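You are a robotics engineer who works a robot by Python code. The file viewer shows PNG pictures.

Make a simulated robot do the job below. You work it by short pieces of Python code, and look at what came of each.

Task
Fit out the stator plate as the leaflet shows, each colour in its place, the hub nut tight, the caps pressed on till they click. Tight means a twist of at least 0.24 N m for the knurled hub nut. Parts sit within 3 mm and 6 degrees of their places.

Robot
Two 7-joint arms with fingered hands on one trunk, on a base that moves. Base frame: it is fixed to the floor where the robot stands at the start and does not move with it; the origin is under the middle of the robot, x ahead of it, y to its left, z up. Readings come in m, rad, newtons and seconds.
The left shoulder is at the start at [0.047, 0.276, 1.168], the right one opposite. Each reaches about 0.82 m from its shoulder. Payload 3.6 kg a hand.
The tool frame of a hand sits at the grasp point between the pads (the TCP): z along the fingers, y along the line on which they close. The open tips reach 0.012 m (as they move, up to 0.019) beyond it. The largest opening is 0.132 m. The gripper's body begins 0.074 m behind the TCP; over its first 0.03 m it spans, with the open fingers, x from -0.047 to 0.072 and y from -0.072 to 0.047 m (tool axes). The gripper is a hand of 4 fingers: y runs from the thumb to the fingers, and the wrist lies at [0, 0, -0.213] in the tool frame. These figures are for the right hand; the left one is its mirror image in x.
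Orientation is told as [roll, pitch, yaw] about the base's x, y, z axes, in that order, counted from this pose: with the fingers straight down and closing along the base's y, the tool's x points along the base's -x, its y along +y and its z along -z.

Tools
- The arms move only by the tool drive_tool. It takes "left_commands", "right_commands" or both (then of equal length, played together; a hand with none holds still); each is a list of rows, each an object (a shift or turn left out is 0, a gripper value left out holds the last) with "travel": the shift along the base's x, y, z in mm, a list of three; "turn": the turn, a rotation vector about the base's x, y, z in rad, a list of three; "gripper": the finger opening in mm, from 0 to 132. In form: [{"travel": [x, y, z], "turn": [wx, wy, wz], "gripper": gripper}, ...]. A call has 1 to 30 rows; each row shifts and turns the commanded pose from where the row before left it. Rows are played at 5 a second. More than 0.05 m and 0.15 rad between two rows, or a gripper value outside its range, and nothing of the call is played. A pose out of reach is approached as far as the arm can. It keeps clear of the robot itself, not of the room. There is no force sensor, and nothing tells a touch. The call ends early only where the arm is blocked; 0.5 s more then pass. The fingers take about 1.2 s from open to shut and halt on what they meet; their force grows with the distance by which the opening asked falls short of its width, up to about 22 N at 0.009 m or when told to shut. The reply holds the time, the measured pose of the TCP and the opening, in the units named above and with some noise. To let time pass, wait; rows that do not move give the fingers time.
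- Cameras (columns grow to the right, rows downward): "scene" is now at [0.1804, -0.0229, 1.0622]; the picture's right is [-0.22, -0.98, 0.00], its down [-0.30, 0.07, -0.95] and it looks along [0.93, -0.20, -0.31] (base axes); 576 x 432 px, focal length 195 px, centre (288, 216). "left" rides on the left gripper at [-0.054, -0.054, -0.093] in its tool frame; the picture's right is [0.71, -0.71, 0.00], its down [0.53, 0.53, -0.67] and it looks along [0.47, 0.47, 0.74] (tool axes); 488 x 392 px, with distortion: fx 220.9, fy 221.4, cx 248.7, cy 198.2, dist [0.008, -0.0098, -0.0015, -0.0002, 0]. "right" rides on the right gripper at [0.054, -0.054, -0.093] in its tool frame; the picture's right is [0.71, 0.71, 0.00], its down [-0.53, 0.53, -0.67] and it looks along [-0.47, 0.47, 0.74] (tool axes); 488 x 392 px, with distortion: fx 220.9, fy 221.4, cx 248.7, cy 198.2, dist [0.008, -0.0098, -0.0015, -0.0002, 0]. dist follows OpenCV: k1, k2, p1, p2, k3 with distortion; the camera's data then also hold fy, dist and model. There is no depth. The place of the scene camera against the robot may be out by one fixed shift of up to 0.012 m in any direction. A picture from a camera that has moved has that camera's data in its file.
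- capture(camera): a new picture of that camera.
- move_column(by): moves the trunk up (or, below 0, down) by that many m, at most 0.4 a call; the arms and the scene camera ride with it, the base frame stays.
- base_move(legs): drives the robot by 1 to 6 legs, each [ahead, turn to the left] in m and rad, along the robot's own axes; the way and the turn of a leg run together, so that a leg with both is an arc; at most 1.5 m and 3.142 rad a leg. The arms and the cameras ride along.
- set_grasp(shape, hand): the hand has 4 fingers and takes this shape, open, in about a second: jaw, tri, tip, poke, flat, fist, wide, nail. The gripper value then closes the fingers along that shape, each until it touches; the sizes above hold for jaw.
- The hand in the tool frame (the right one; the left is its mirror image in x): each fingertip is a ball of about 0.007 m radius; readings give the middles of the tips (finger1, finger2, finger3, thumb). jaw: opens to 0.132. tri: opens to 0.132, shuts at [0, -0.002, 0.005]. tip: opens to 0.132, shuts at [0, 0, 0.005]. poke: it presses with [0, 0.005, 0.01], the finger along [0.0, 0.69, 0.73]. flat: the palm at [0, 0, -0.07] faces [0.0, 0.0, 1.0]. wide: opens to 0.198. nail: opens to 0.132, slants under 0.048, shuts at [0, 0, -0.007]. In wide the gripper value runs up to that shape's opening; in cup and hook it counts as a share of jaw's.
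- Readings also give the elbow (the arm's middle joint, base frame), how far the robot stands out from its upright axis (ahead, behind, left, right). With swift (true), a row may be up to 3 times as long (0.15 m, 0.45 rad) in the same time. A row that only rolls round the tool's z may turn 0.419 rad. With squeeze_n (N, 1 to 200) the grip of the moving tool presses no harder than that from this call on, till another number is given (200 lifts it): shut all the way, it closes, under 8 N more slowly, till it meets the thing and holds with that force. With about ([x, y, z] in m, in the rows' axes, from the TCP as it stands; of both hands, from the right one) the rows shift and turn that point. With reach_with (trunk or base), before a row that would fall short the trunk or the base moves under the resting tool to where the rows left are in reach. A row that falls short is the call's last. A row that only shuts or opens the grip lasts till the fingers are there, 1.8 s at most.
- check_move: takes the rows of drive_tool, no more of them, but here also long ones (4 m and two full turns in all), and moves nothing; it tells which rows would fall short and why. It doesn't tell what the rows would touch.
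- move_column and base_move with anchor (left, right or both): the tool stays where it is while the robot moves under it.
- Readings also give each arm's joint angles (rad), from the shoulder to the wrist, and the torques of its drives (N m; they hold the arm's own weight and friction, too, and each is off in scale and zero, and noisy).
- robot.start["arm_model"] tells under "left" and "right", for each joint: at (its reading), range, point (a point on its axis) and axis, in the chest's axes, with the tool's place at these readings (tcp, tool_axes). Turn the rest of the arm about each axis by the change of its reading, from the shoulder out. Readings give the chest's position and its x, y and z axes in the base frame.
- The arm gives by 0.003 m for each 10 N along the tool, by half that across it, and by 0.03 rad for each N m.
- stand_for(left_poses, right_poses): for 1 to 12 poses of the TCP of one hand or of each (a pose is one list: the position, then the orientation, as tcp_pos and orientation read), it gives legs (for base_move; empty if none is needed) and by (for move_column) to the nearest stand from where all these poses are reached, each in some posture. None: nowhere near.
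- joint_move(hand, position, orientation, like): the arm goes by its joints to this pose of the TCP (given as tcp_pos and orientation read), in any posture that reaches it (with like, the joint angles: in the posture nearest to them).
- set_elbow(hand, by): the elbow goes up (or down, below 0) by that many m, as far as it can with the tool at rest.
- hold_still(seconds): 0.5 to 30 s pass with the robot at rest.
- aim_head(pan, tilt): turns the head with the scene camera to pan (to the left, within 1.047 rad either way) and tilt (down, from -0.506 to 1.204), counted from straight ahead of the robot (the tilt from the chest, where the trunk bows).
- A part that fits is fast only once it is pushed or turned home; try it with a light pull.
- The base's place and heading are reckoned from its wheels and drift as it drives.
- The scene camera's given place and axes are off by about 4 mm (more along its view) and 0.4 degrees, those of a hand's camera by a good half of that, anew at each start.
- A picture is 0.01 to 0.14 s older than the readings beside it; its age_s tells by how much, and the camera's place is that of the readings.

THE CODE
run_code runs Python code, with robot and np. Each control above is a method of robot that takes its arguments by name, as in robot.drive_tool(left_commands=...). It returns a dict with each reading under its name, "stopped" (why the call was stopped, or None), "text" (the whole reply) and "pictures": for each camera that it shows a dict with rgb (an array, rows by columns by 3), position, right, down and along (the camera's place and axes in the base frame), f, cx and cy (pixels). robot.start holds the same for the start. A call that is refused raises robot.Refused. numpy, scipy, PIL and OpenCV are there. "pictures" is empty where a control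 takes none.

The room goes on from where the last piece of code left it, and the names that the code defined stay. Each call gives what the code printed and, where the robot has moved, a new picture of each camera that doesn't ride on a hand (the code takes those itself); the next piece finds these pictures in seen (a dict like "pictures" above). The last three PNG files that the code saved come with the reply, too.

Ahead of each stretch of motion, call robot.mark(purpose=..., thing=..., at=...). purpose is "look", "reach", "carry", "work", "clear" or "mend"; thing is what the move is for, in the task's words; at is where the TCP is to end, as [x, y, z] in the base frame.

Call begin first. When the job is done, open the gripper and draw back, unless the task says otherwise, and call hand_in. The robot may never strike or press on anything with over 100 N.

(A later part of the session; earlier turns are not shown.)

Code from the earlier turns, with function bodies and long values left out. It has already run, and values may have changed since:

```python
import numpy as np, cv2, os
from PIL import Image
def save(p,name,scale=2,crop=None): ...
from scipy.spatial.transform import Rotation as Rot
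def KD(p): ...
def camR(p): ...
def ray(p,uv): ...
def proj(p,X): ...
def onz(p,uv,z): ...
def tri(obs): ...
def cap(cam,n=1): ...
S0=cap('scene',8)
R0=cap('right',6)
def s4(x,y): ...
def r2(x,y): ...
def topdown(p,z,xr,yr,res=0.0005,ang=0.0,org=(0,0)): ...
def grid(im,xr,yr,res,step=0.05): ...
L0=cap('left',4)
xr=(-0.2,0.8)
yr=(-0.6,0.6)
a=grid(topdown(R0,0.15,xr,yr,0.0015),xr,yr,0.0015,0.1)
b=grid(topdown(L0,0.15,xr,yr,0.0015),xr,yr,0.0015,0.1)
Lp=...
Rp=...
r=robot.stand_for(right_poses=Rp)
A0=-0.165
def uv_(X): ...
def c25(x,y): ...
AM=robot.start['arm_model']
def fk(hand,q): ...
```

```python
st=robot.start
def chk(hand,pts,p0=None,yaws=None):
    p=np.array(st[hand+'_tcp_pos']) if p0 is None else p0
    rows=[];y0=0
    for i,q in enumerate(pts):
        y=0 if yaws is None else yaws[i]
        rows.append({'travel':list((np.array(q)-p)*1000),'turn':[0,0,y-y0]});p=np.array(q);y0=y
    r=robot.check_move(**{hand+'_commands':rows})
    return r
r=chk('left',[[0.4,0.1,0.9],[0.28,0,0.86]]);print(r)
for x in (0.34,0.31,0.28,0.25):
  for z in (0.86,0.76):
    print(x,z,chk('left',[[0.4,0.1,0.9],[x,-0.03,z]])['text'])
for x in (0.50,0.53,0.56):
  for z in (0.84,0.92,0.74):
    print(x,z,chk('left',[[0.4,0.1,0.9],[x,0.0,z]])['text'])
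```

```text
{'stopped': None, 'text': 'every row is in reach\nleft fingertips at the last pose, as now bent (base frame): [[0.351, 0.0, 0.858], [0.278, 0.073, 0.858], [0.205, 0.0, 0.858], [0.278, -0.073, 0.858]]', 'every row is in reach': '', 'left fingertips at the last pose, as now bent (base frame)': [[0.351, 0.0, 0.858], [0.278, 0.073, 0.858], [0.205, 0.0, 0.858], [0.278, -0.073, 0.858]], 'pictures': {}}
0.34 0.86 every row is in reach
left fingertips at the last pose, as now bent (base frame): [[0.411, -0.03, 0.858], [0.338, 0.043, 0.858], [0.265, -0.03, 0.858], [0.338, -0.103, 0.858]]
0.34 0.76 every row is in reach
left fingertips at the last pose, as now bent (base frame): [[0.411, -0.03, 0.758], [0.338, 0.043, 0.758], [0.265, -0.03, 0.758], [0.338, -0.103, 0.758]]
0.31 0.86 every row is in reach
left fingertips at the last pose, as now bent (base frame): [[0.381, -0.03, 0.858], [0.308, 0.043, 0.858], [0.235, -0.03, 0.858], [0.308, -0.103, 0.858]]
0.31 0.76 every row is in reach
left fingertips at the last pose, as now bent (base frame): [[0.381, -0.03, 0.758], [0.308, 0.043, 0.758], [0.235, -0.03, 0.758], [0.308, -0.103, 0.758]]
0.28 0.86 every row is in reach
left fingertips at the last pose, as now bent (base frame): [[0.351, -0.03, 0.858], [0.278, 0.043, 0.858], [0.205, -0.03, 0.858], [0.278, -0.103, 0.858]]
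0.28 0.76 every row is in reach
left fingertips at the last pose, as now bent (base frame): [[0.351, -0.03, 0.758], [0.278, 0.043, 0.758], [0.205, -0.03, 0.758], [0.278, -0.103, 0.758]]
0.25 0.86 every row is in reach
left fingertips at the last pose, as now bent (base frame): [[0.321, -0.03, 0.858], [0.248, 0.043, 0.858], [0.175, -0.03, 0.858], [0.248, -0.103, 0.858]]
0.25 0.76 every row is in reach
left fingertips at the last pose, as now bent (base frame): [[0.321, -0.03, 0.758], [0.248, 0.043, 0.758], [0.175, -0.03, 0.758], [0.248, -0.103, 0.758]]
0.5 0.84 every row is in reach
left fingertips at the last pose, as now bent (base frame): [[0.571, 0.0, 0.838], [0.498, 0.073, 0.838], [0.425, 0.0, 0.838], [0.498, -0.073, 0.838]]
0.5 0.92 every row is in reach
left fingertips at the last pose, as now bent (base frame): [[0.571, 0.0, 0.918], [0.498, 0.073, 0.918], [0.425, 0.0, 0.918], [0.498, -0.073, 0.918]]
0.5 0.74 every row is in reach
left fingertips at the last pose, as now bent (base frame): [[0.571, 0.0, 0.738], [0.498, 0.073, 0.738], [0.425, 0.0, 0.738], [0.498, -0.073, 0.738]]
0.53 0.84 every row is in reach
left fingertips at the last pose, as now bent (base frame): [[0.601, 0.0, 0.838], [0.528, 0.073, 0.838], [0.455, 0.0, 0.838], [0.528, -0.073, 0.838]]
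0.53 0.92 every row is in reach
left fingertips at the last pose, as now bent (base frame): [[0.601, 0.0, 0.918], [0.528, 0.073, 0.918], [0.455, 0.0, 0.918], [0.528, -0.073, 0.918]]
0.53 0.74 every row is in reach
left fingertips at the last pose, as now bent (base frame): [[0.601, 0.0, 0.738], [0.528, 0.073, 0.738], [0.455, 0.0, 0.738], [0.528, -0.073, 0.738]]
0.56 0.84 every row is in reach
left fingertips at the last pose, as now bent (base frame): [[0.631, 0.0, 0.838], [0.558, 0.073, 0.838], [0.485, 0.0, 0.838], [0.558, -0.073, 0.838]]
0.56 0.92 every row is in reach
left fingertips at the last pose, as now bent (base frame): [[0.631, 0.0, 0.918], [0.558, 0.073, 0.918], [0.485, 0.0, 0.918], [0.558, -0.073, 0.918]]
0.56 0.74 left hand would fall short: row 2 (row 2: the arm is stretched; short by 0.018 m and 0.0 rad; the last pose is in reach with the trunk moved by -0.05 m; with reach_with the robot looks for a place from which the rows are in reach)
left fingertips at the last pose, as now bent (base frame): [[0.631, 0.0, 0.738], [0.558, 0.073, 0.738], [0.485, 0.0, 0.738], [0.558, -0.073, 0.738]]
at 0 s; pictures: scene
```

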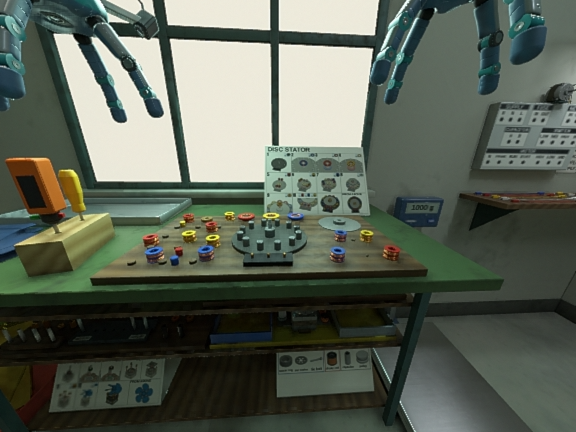

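```python
robot.mark(purpose='reach',thing='stator plate and parts on the bench',at=[0.757,0.05,1.112])
r=robot.base_move(legs=[[0.275,-0.165]])
print(r['text'])
robot.mark(purpose='look',thing='leaflet and stator plate',at=r['left_tcp_pos'])
r=robot.aim_head(pan=0.0,tilt=0.72)
print(r['text'])
st=r
S1=cap('scene',8);R1=cap('right',6);L1=cap('left',6)
save(S1,'a.png',2.5);save(R1,'b.png',2.5);save(L1,'c.png',2.5)
```

```text
time_s: 2.5
left_tcp_pos: [0.7559, 0.0588, 1.1125]
left_orientation: [0.001, 0.003, -0.157]
left_opening: 0.1318
left_shape: jaw
left_fingertips: [[-0.0739, 0.0001, 0.0048], [0.0002, 0.0723, 0.0048], [0.0729, 0.0001, 0.0056], [-0.0003, -0.0729, 0.0046]]
left_joint angles: [1.613, 0.784, -0.953, 1.566, -1.415, 1.923, -0.405]
left_joint torques: [12.46, 4.07, 4.49, -1.05, -0.07, 0.03, 0.11]
left_elbow: [0.6588, 0.3108, 1.2255]
right_tcp_pos: [0.6188, -0.3157, 1.144]
right_orientation: [-0.001, 0.002, -0.156]
right_opening: 0.1317
right_shape: jaw
right_fingertips: [[0.0716, -0.0002, 0.0047], [0.0, 0.072, 0.0051], [-0.0721, -0.0009, 0.0048], [0.0005, -0.073, 0.005]]
right_joint angles: [1.508, 1.096, -0.761, 1.908, 1.918, -2.011, -0.323]
right_joint torques: [11.0, 4.11, 3.22, -0.4, -0.16, 0.05, -0.01]
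right_elbow: [0.4745, -0.5302, 1.2258]
trunk travel left (down, up): [-0.425, 0.251]
robot x, y, heading: [0.2699, -0.0165, -0.156]
stands out: [0.549, 0.252, 0.458, 0.547]
chest position: [0.2771, -0.0187, 1.1476]
chest axes: [[0.9873, -0.156, -0.0294], [0.1561, 0.9877, 0.0002], [0.0291, -0.0048, 0.9996]]
head pan, tilt: [-0.216, 0.316]
time_s: 3.8
left_tcp_pos: [0.7559, 0.059, 1.112]
left_orientation: [0.001, 0.003, -0.157]
left_opening: 0.1318
left_shape: jaw
left_fingertips: [[-0.0739, 0.0001, 0.0048], [0.0002, 0.0723, 0.0048], [0.0729, 0.0001, 0.0056], [-0.0003, -0.0729, 0.0046]]
left_joint angles: [1.611, 0.784, -0.953, 1.566, -1.415, 1.923, -0.405]
left_joint torques: [13.21, 4.73, 4.87, -1.25, 0.01, 0.1, 0.14]
left_elbow: [0.6588, 0.3108, 1.2255]
right_tcp_pos: [0.6188, -0.3155, 1.1437]
right_orientation: [-0.001, 0.002, -0.156]
right_opening: 0.1317
right_shape: jaw
right_fingertips: [[0.0716, -0.0002, 0.0047], [0.0, 0.072, 0.0051], [-0.0721, -0.0009, 0.0048], [0.0005, -0.073, 0.005]]
right_joint angles: [1.508, 1.096, -0.761, 1.909, 1.918, -2.011, -0.323]
right_joint torques: [11.43, 4.94, 3.46, -0.76, -0.07, -0.02, 0.04]
right_elbow: [0.4745, -0.5302, 1.2258]
trunk travel left (down, up): [-0.425, 0.251]
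robot x, y, heading: [0.2699, -0.0165, -0.156]
stands out: [0.549, 0.25, 0.458, 0.547]
chest position: [0.2772, -0.0186, 1.1476]
chest axes: [[0.9873, -0.156, -0.0296], [0.1561, 0.9877, 0.0], [0.0292, -0.0046, 0.9996]]
head pan, tilt: [0.0, 0.721]
at 4 s; pictures: scene, a.png, b.png, c.png
```

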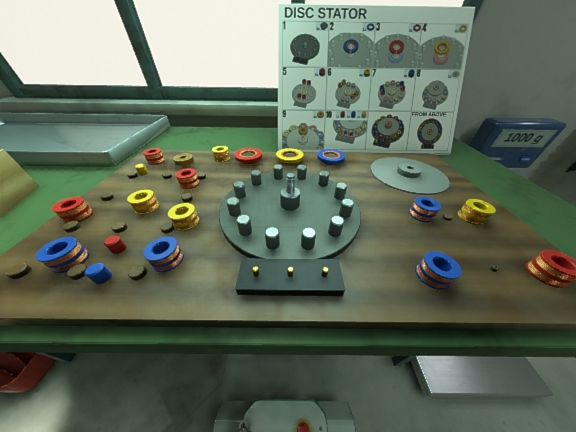

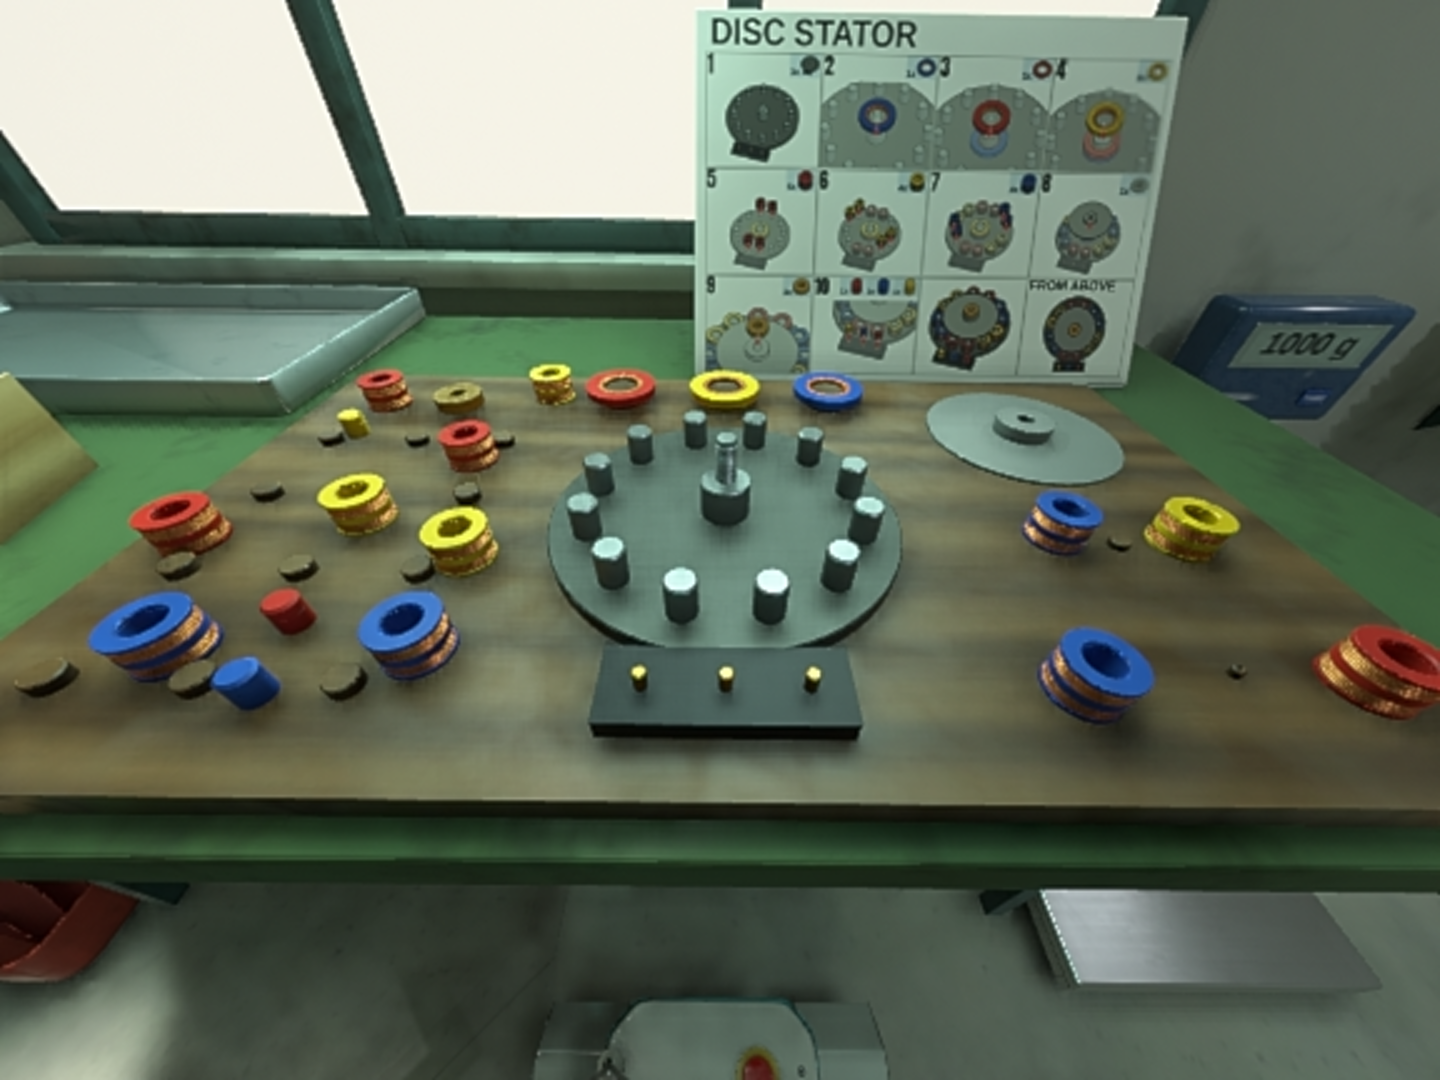

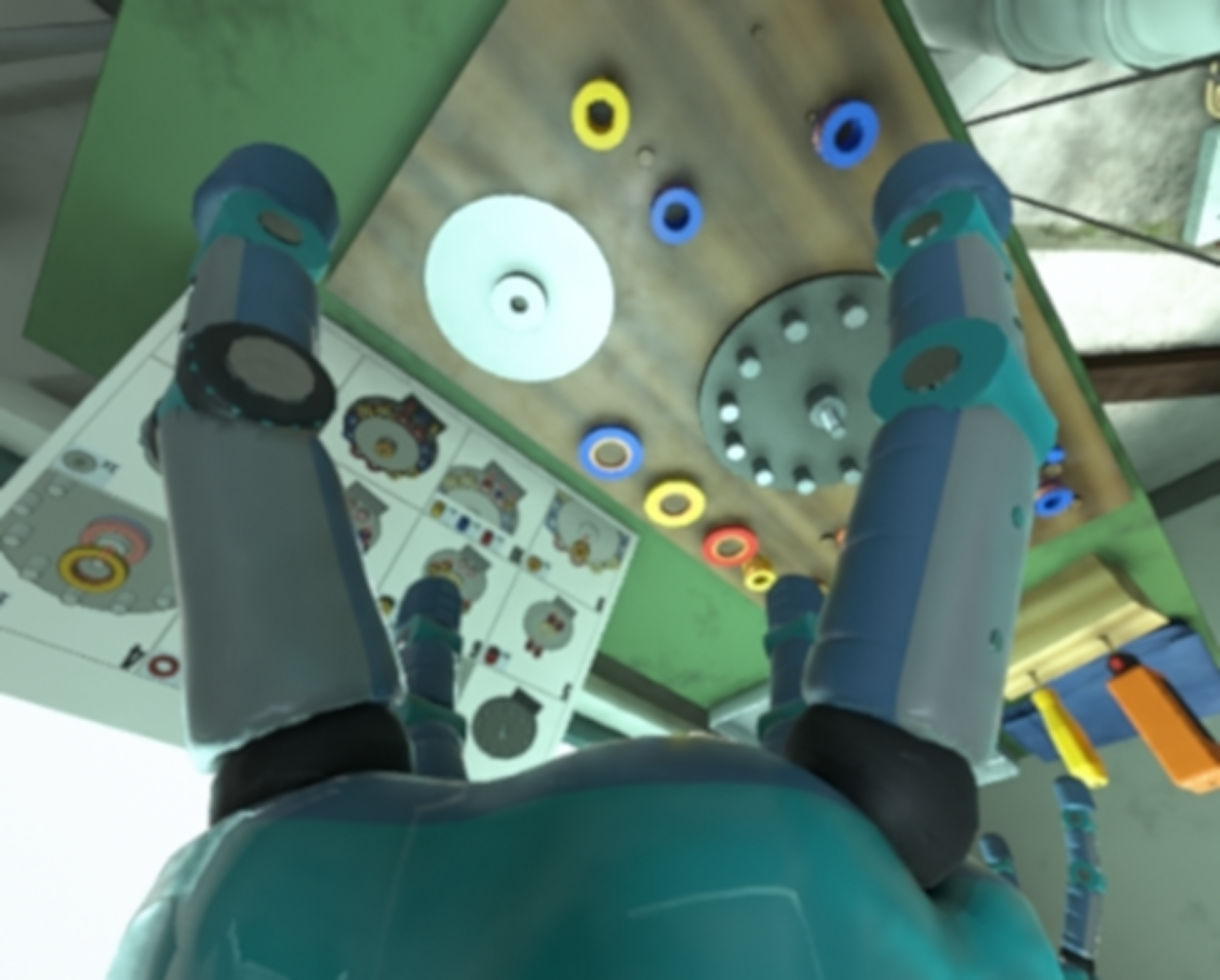

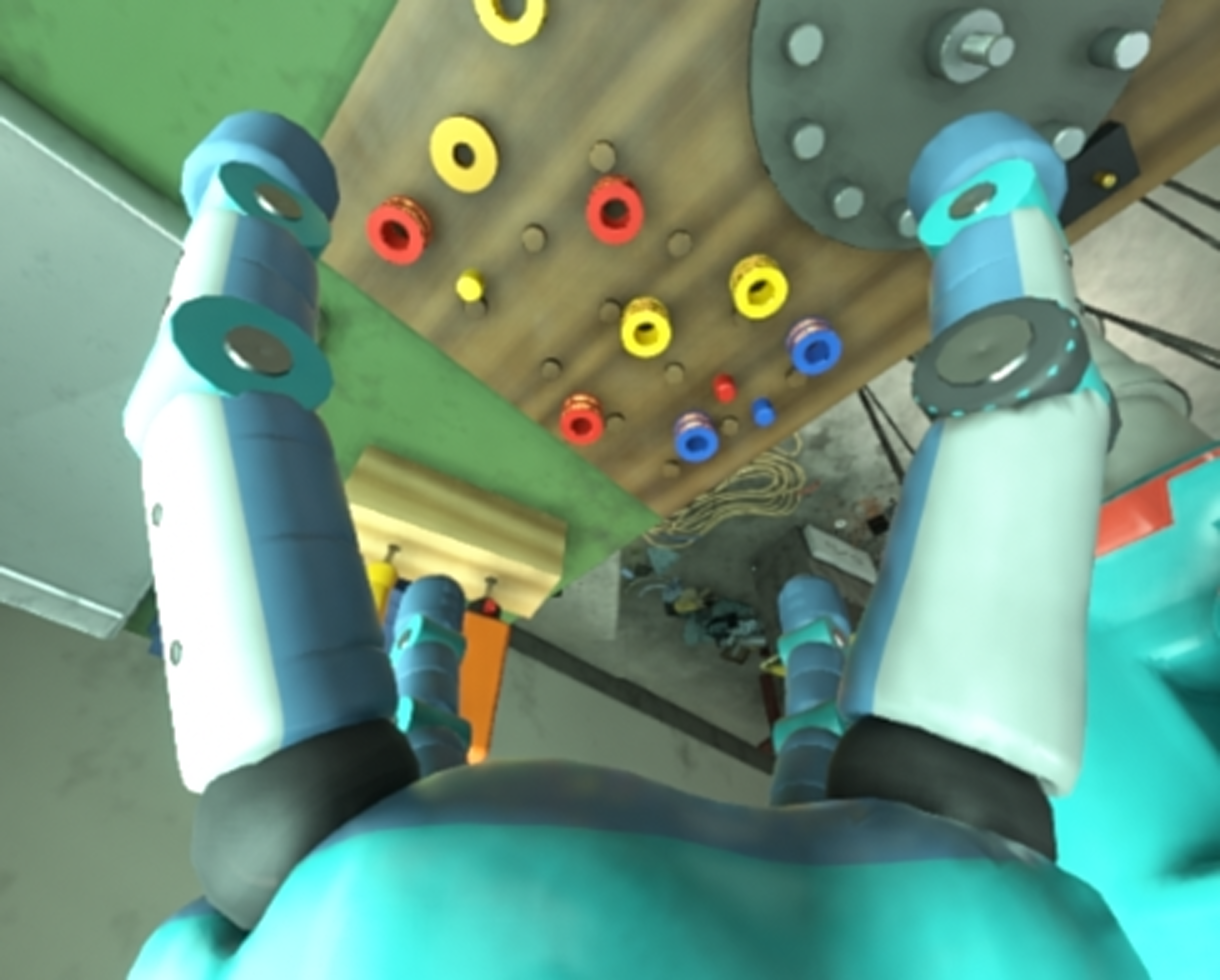

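```python
S1=cap('scene',16)
def sharp(im,s=1.0,a=1.0):
    f=im.astype(np.float32);return np.clip(f+a*(f-cv2.GaussianBlur(f,(0,0),s)),0,255).astype(np.uint8)
def bright(im,g=1.4): return np.clip(im.astype(float)*g,0,255).astype(np.uint8)
save(bright(S1['rgb']),'a.png',8,(275,0,480,158))
save(bright(S1['rgb']),'b.png',14,(325,106,460,154))
save(bright(S1['rgb']),'c.png',12,(280,66,420,112))
```

```text
at 4 s; pictures: a.png, b.png, c.png
```

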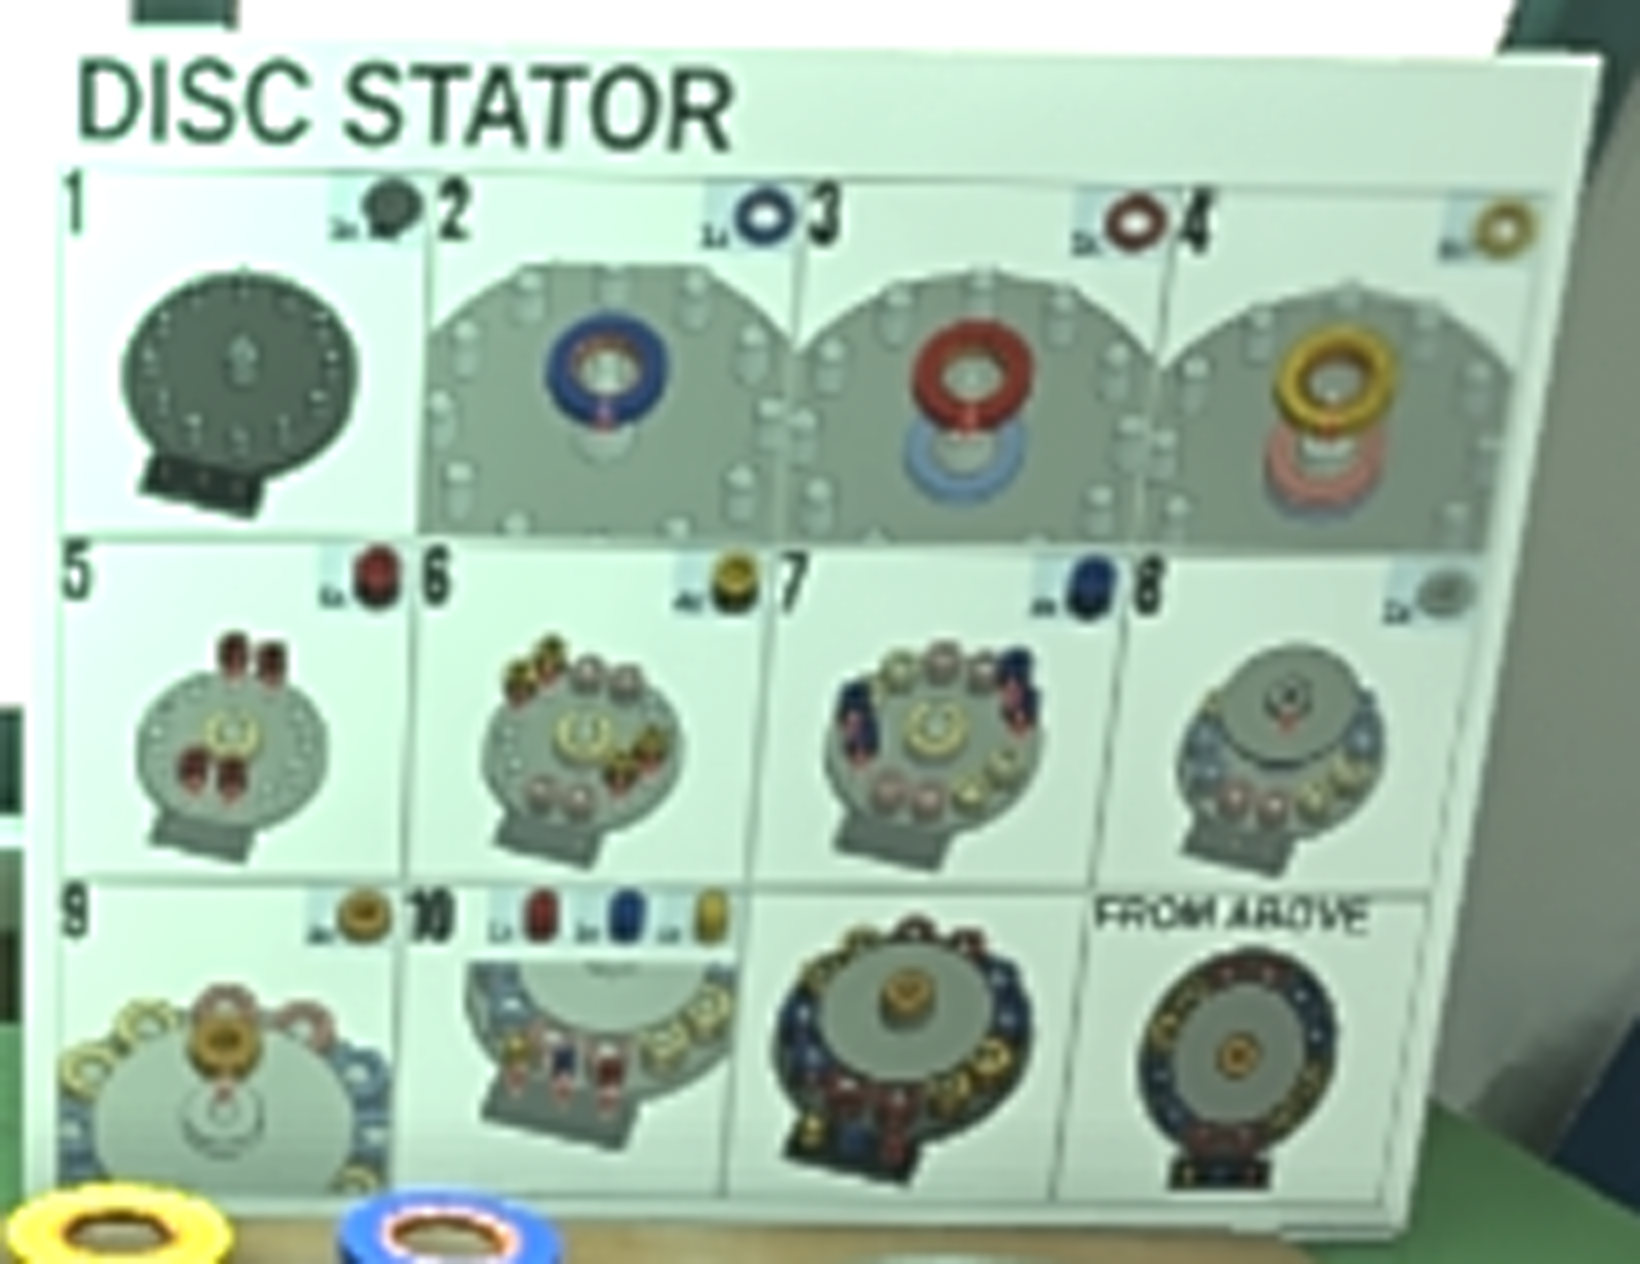

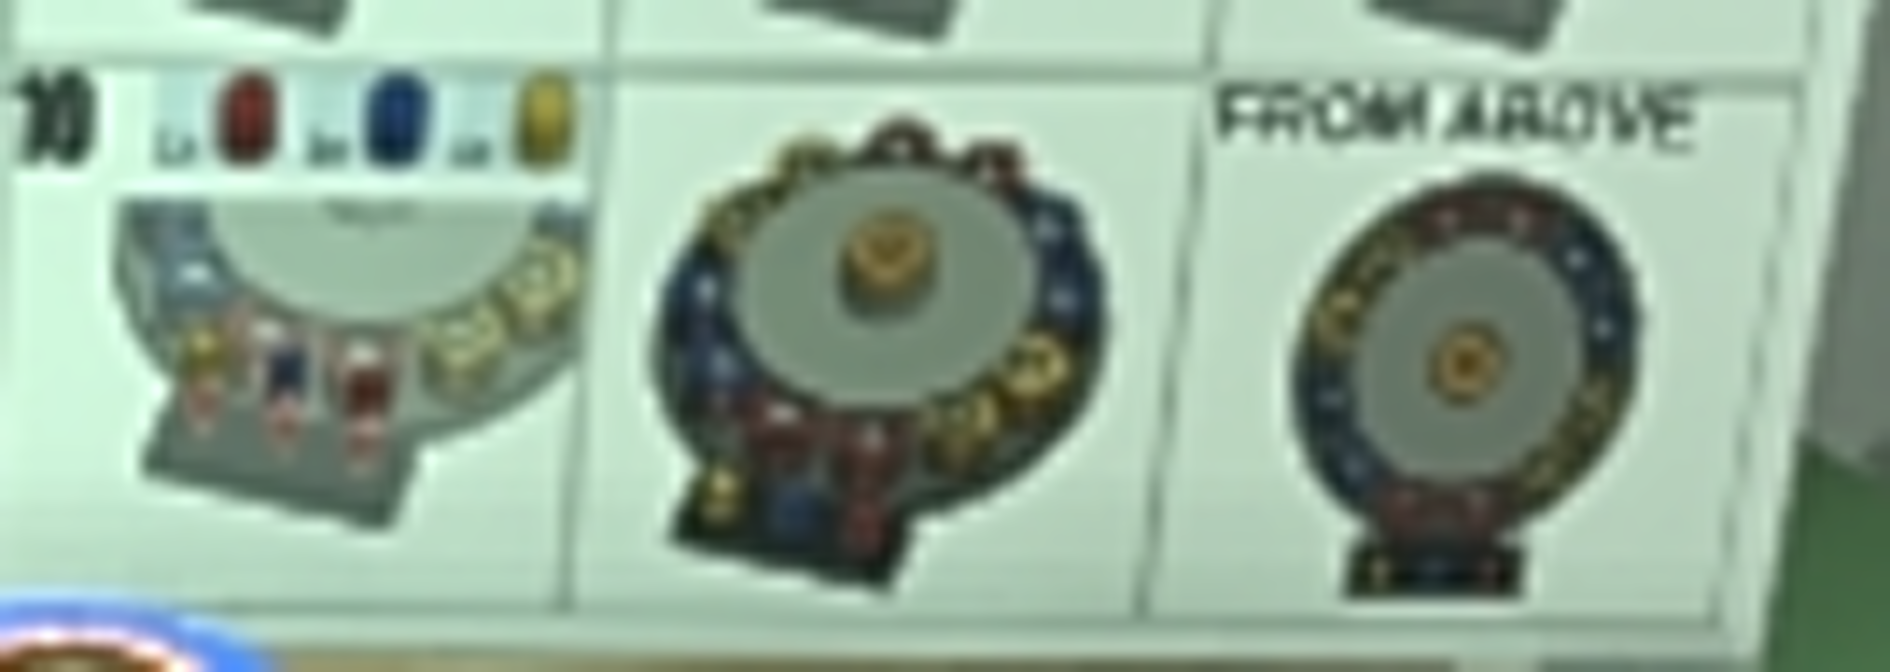

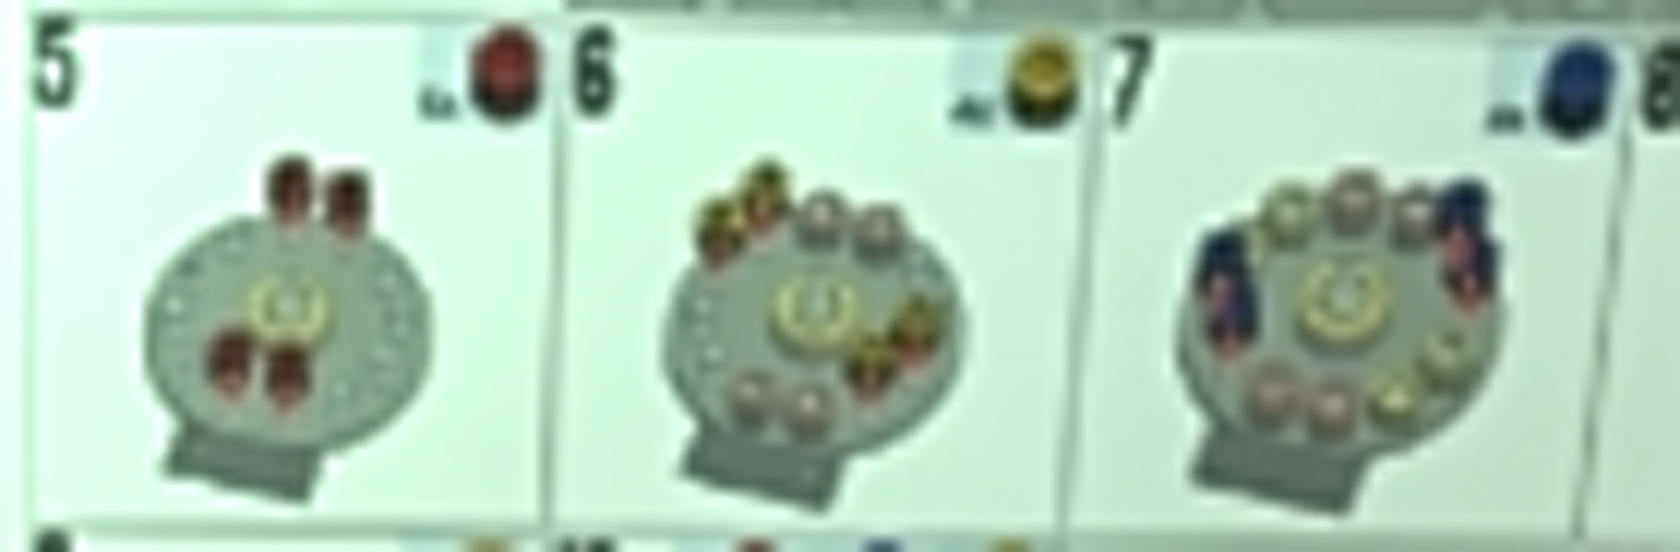

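```python
obs={
'red1':dict(S=(381,377),L=(396,233)),
'red2':dict(S=(466,431),L=(614,213)),
'red3':dict(S=(172,511),L=(580,425)),
'yel1':dict(S=(550,371),L=(511,4),R=(760,578)),
'yel2':dict(S=(352,489),L=(646,332)),
'yel3':dict(S=(453,525),L=(759,291)),
'yel4':dict(S=(1203,515),R=(600,115)),
'blu1':dict(S=(142,622),L=(696,443)),
'blu2':dict(S=(401,618),L=(815,352)),
'blu3':dict(S=(1105,664),R=(849,134)),
'blu4':dict(S=(1069,507),R=(676,215)),
'nut':dict(S=(457,394),L=(463,154)),
'capY':dict(S=(349,415),L=(469,286)),
'capR':dict(S=(281,600),L=(724,391)),
'capB':dict(S=(238,674),L=(763,414)),
'ringR':dict(S=(621,383),R=(730,547)),
'ringY':dict(S=(725,384),R=(674,503)),
'ringB':dict(S=(828,386),R=(610,454)),
'cover':dict(S=(1025,418),R=(519,304)),
'stud':dict(S=(727,440),R=(840,432),L=(998,50)),
'pinL':dict(S=(638,672),L=(1109,180)),
}
V={'S':S1,'R':R1,'L':L1}
P0={}
for k,o in obs.items():
    X,res=tri([(V[c],c25(*uv)) for c,uv in o.items()]);P0[k]=X;print(k,X,res)
save(S1,'a.png',8,(205,140,375,305))
save(S1,'b.png',8,(0,135,215,295))
save(S1,'c.png',8,(360,145,576,300))
```

```text
red1 [0.8469 0.1588 0.8653] [array([1. , 0.2]), array([-0.2,  1.2])]
red2 [0.7506 0.0756 0.8634] [array([0.7, 0. ]), array([-0.2,  0.7])]
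red3 [0.6864 0.21   0.8621] [array([1.3, 0.1]), array([-0.1,  0.6])]
yel1 [0.8409 0.0299 0.8614] [array([1.3, 1.6]), array([ 0.4, -0.1]), array([0.5, 1.4])]
yel2 [0.6915 0.1225 0.8631] [array([1.5, 0.1]), array([-0.3,  1. ])]
yel3 [0.6506 0.0596 0.8625] [array([ 1.4, -0.1]), array([-0.4,  1. ])]
yel4 [ 0.605  -0.3403  0.8543] [array([0.8, 0.5]), array([-0.1,  0.9])]
blu1 [0.6046 0.1716 0.862 ] [array([ 1.8, -0. ]), array([-0.1,  0.6])]
blu2 [0.5899 0.0664 0.8624] [array([ 1.1, -0.1]), array([-0.2,  0.6])]
blu3 [ 0.5269 -0.2161  0.8536] [array([1.5, 1.1]), array([-0.5,  1.2])]
blu4 [ 0.6206 -0.2706  0.8555] [array([1.3, 0.9]), array([-0.2,  1.4])]
nut [0.8336 0.1031 0.8535] [array([1. , 0.1]), array([-0.3,  1.4])]
capY [0.7989 0.1666 0.8575] [array([1.6, 0.2]), array([-0.2,  1.5])]
capR [0.6155 0.1274 0.8559] [array([ 1.5, -0. ]), array([-0.2,  0.7])]
capB [0.5771 0.1254 0.8546] [array([ 2. , -0.2]), array([-0.2,  0.7])]
ringR [ 0.8279 -0.0253  0.8544] [array([0.9, 0.9]), array([0.3, 0.9])]
ringY [ 0.816  -0.1091  0.8528] [array([0.9, 1. ]), array([0.3, 1.1])]
ringB [ 0.8043 -0.1924  0.8512] [array([0.6, 0.6]), array([0.2, 0.8])]
cover [ 0.7337 -0.3231  0.8482] [array([0.6, 0.5]), array([0.1, 0.9])]
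stud [ 0.6566 -0.0837  0.8952] [array([1.5, 0.1]), array([-0.3,  0.4]), array([-1.4,  1.9])]
pinL [ 0.5458 -0.0627  0.8803] [array([ 35. , -14.4]), array([-22.1,  23.8])]
at 4 s; pictures: a.png, b.png, c.png
```

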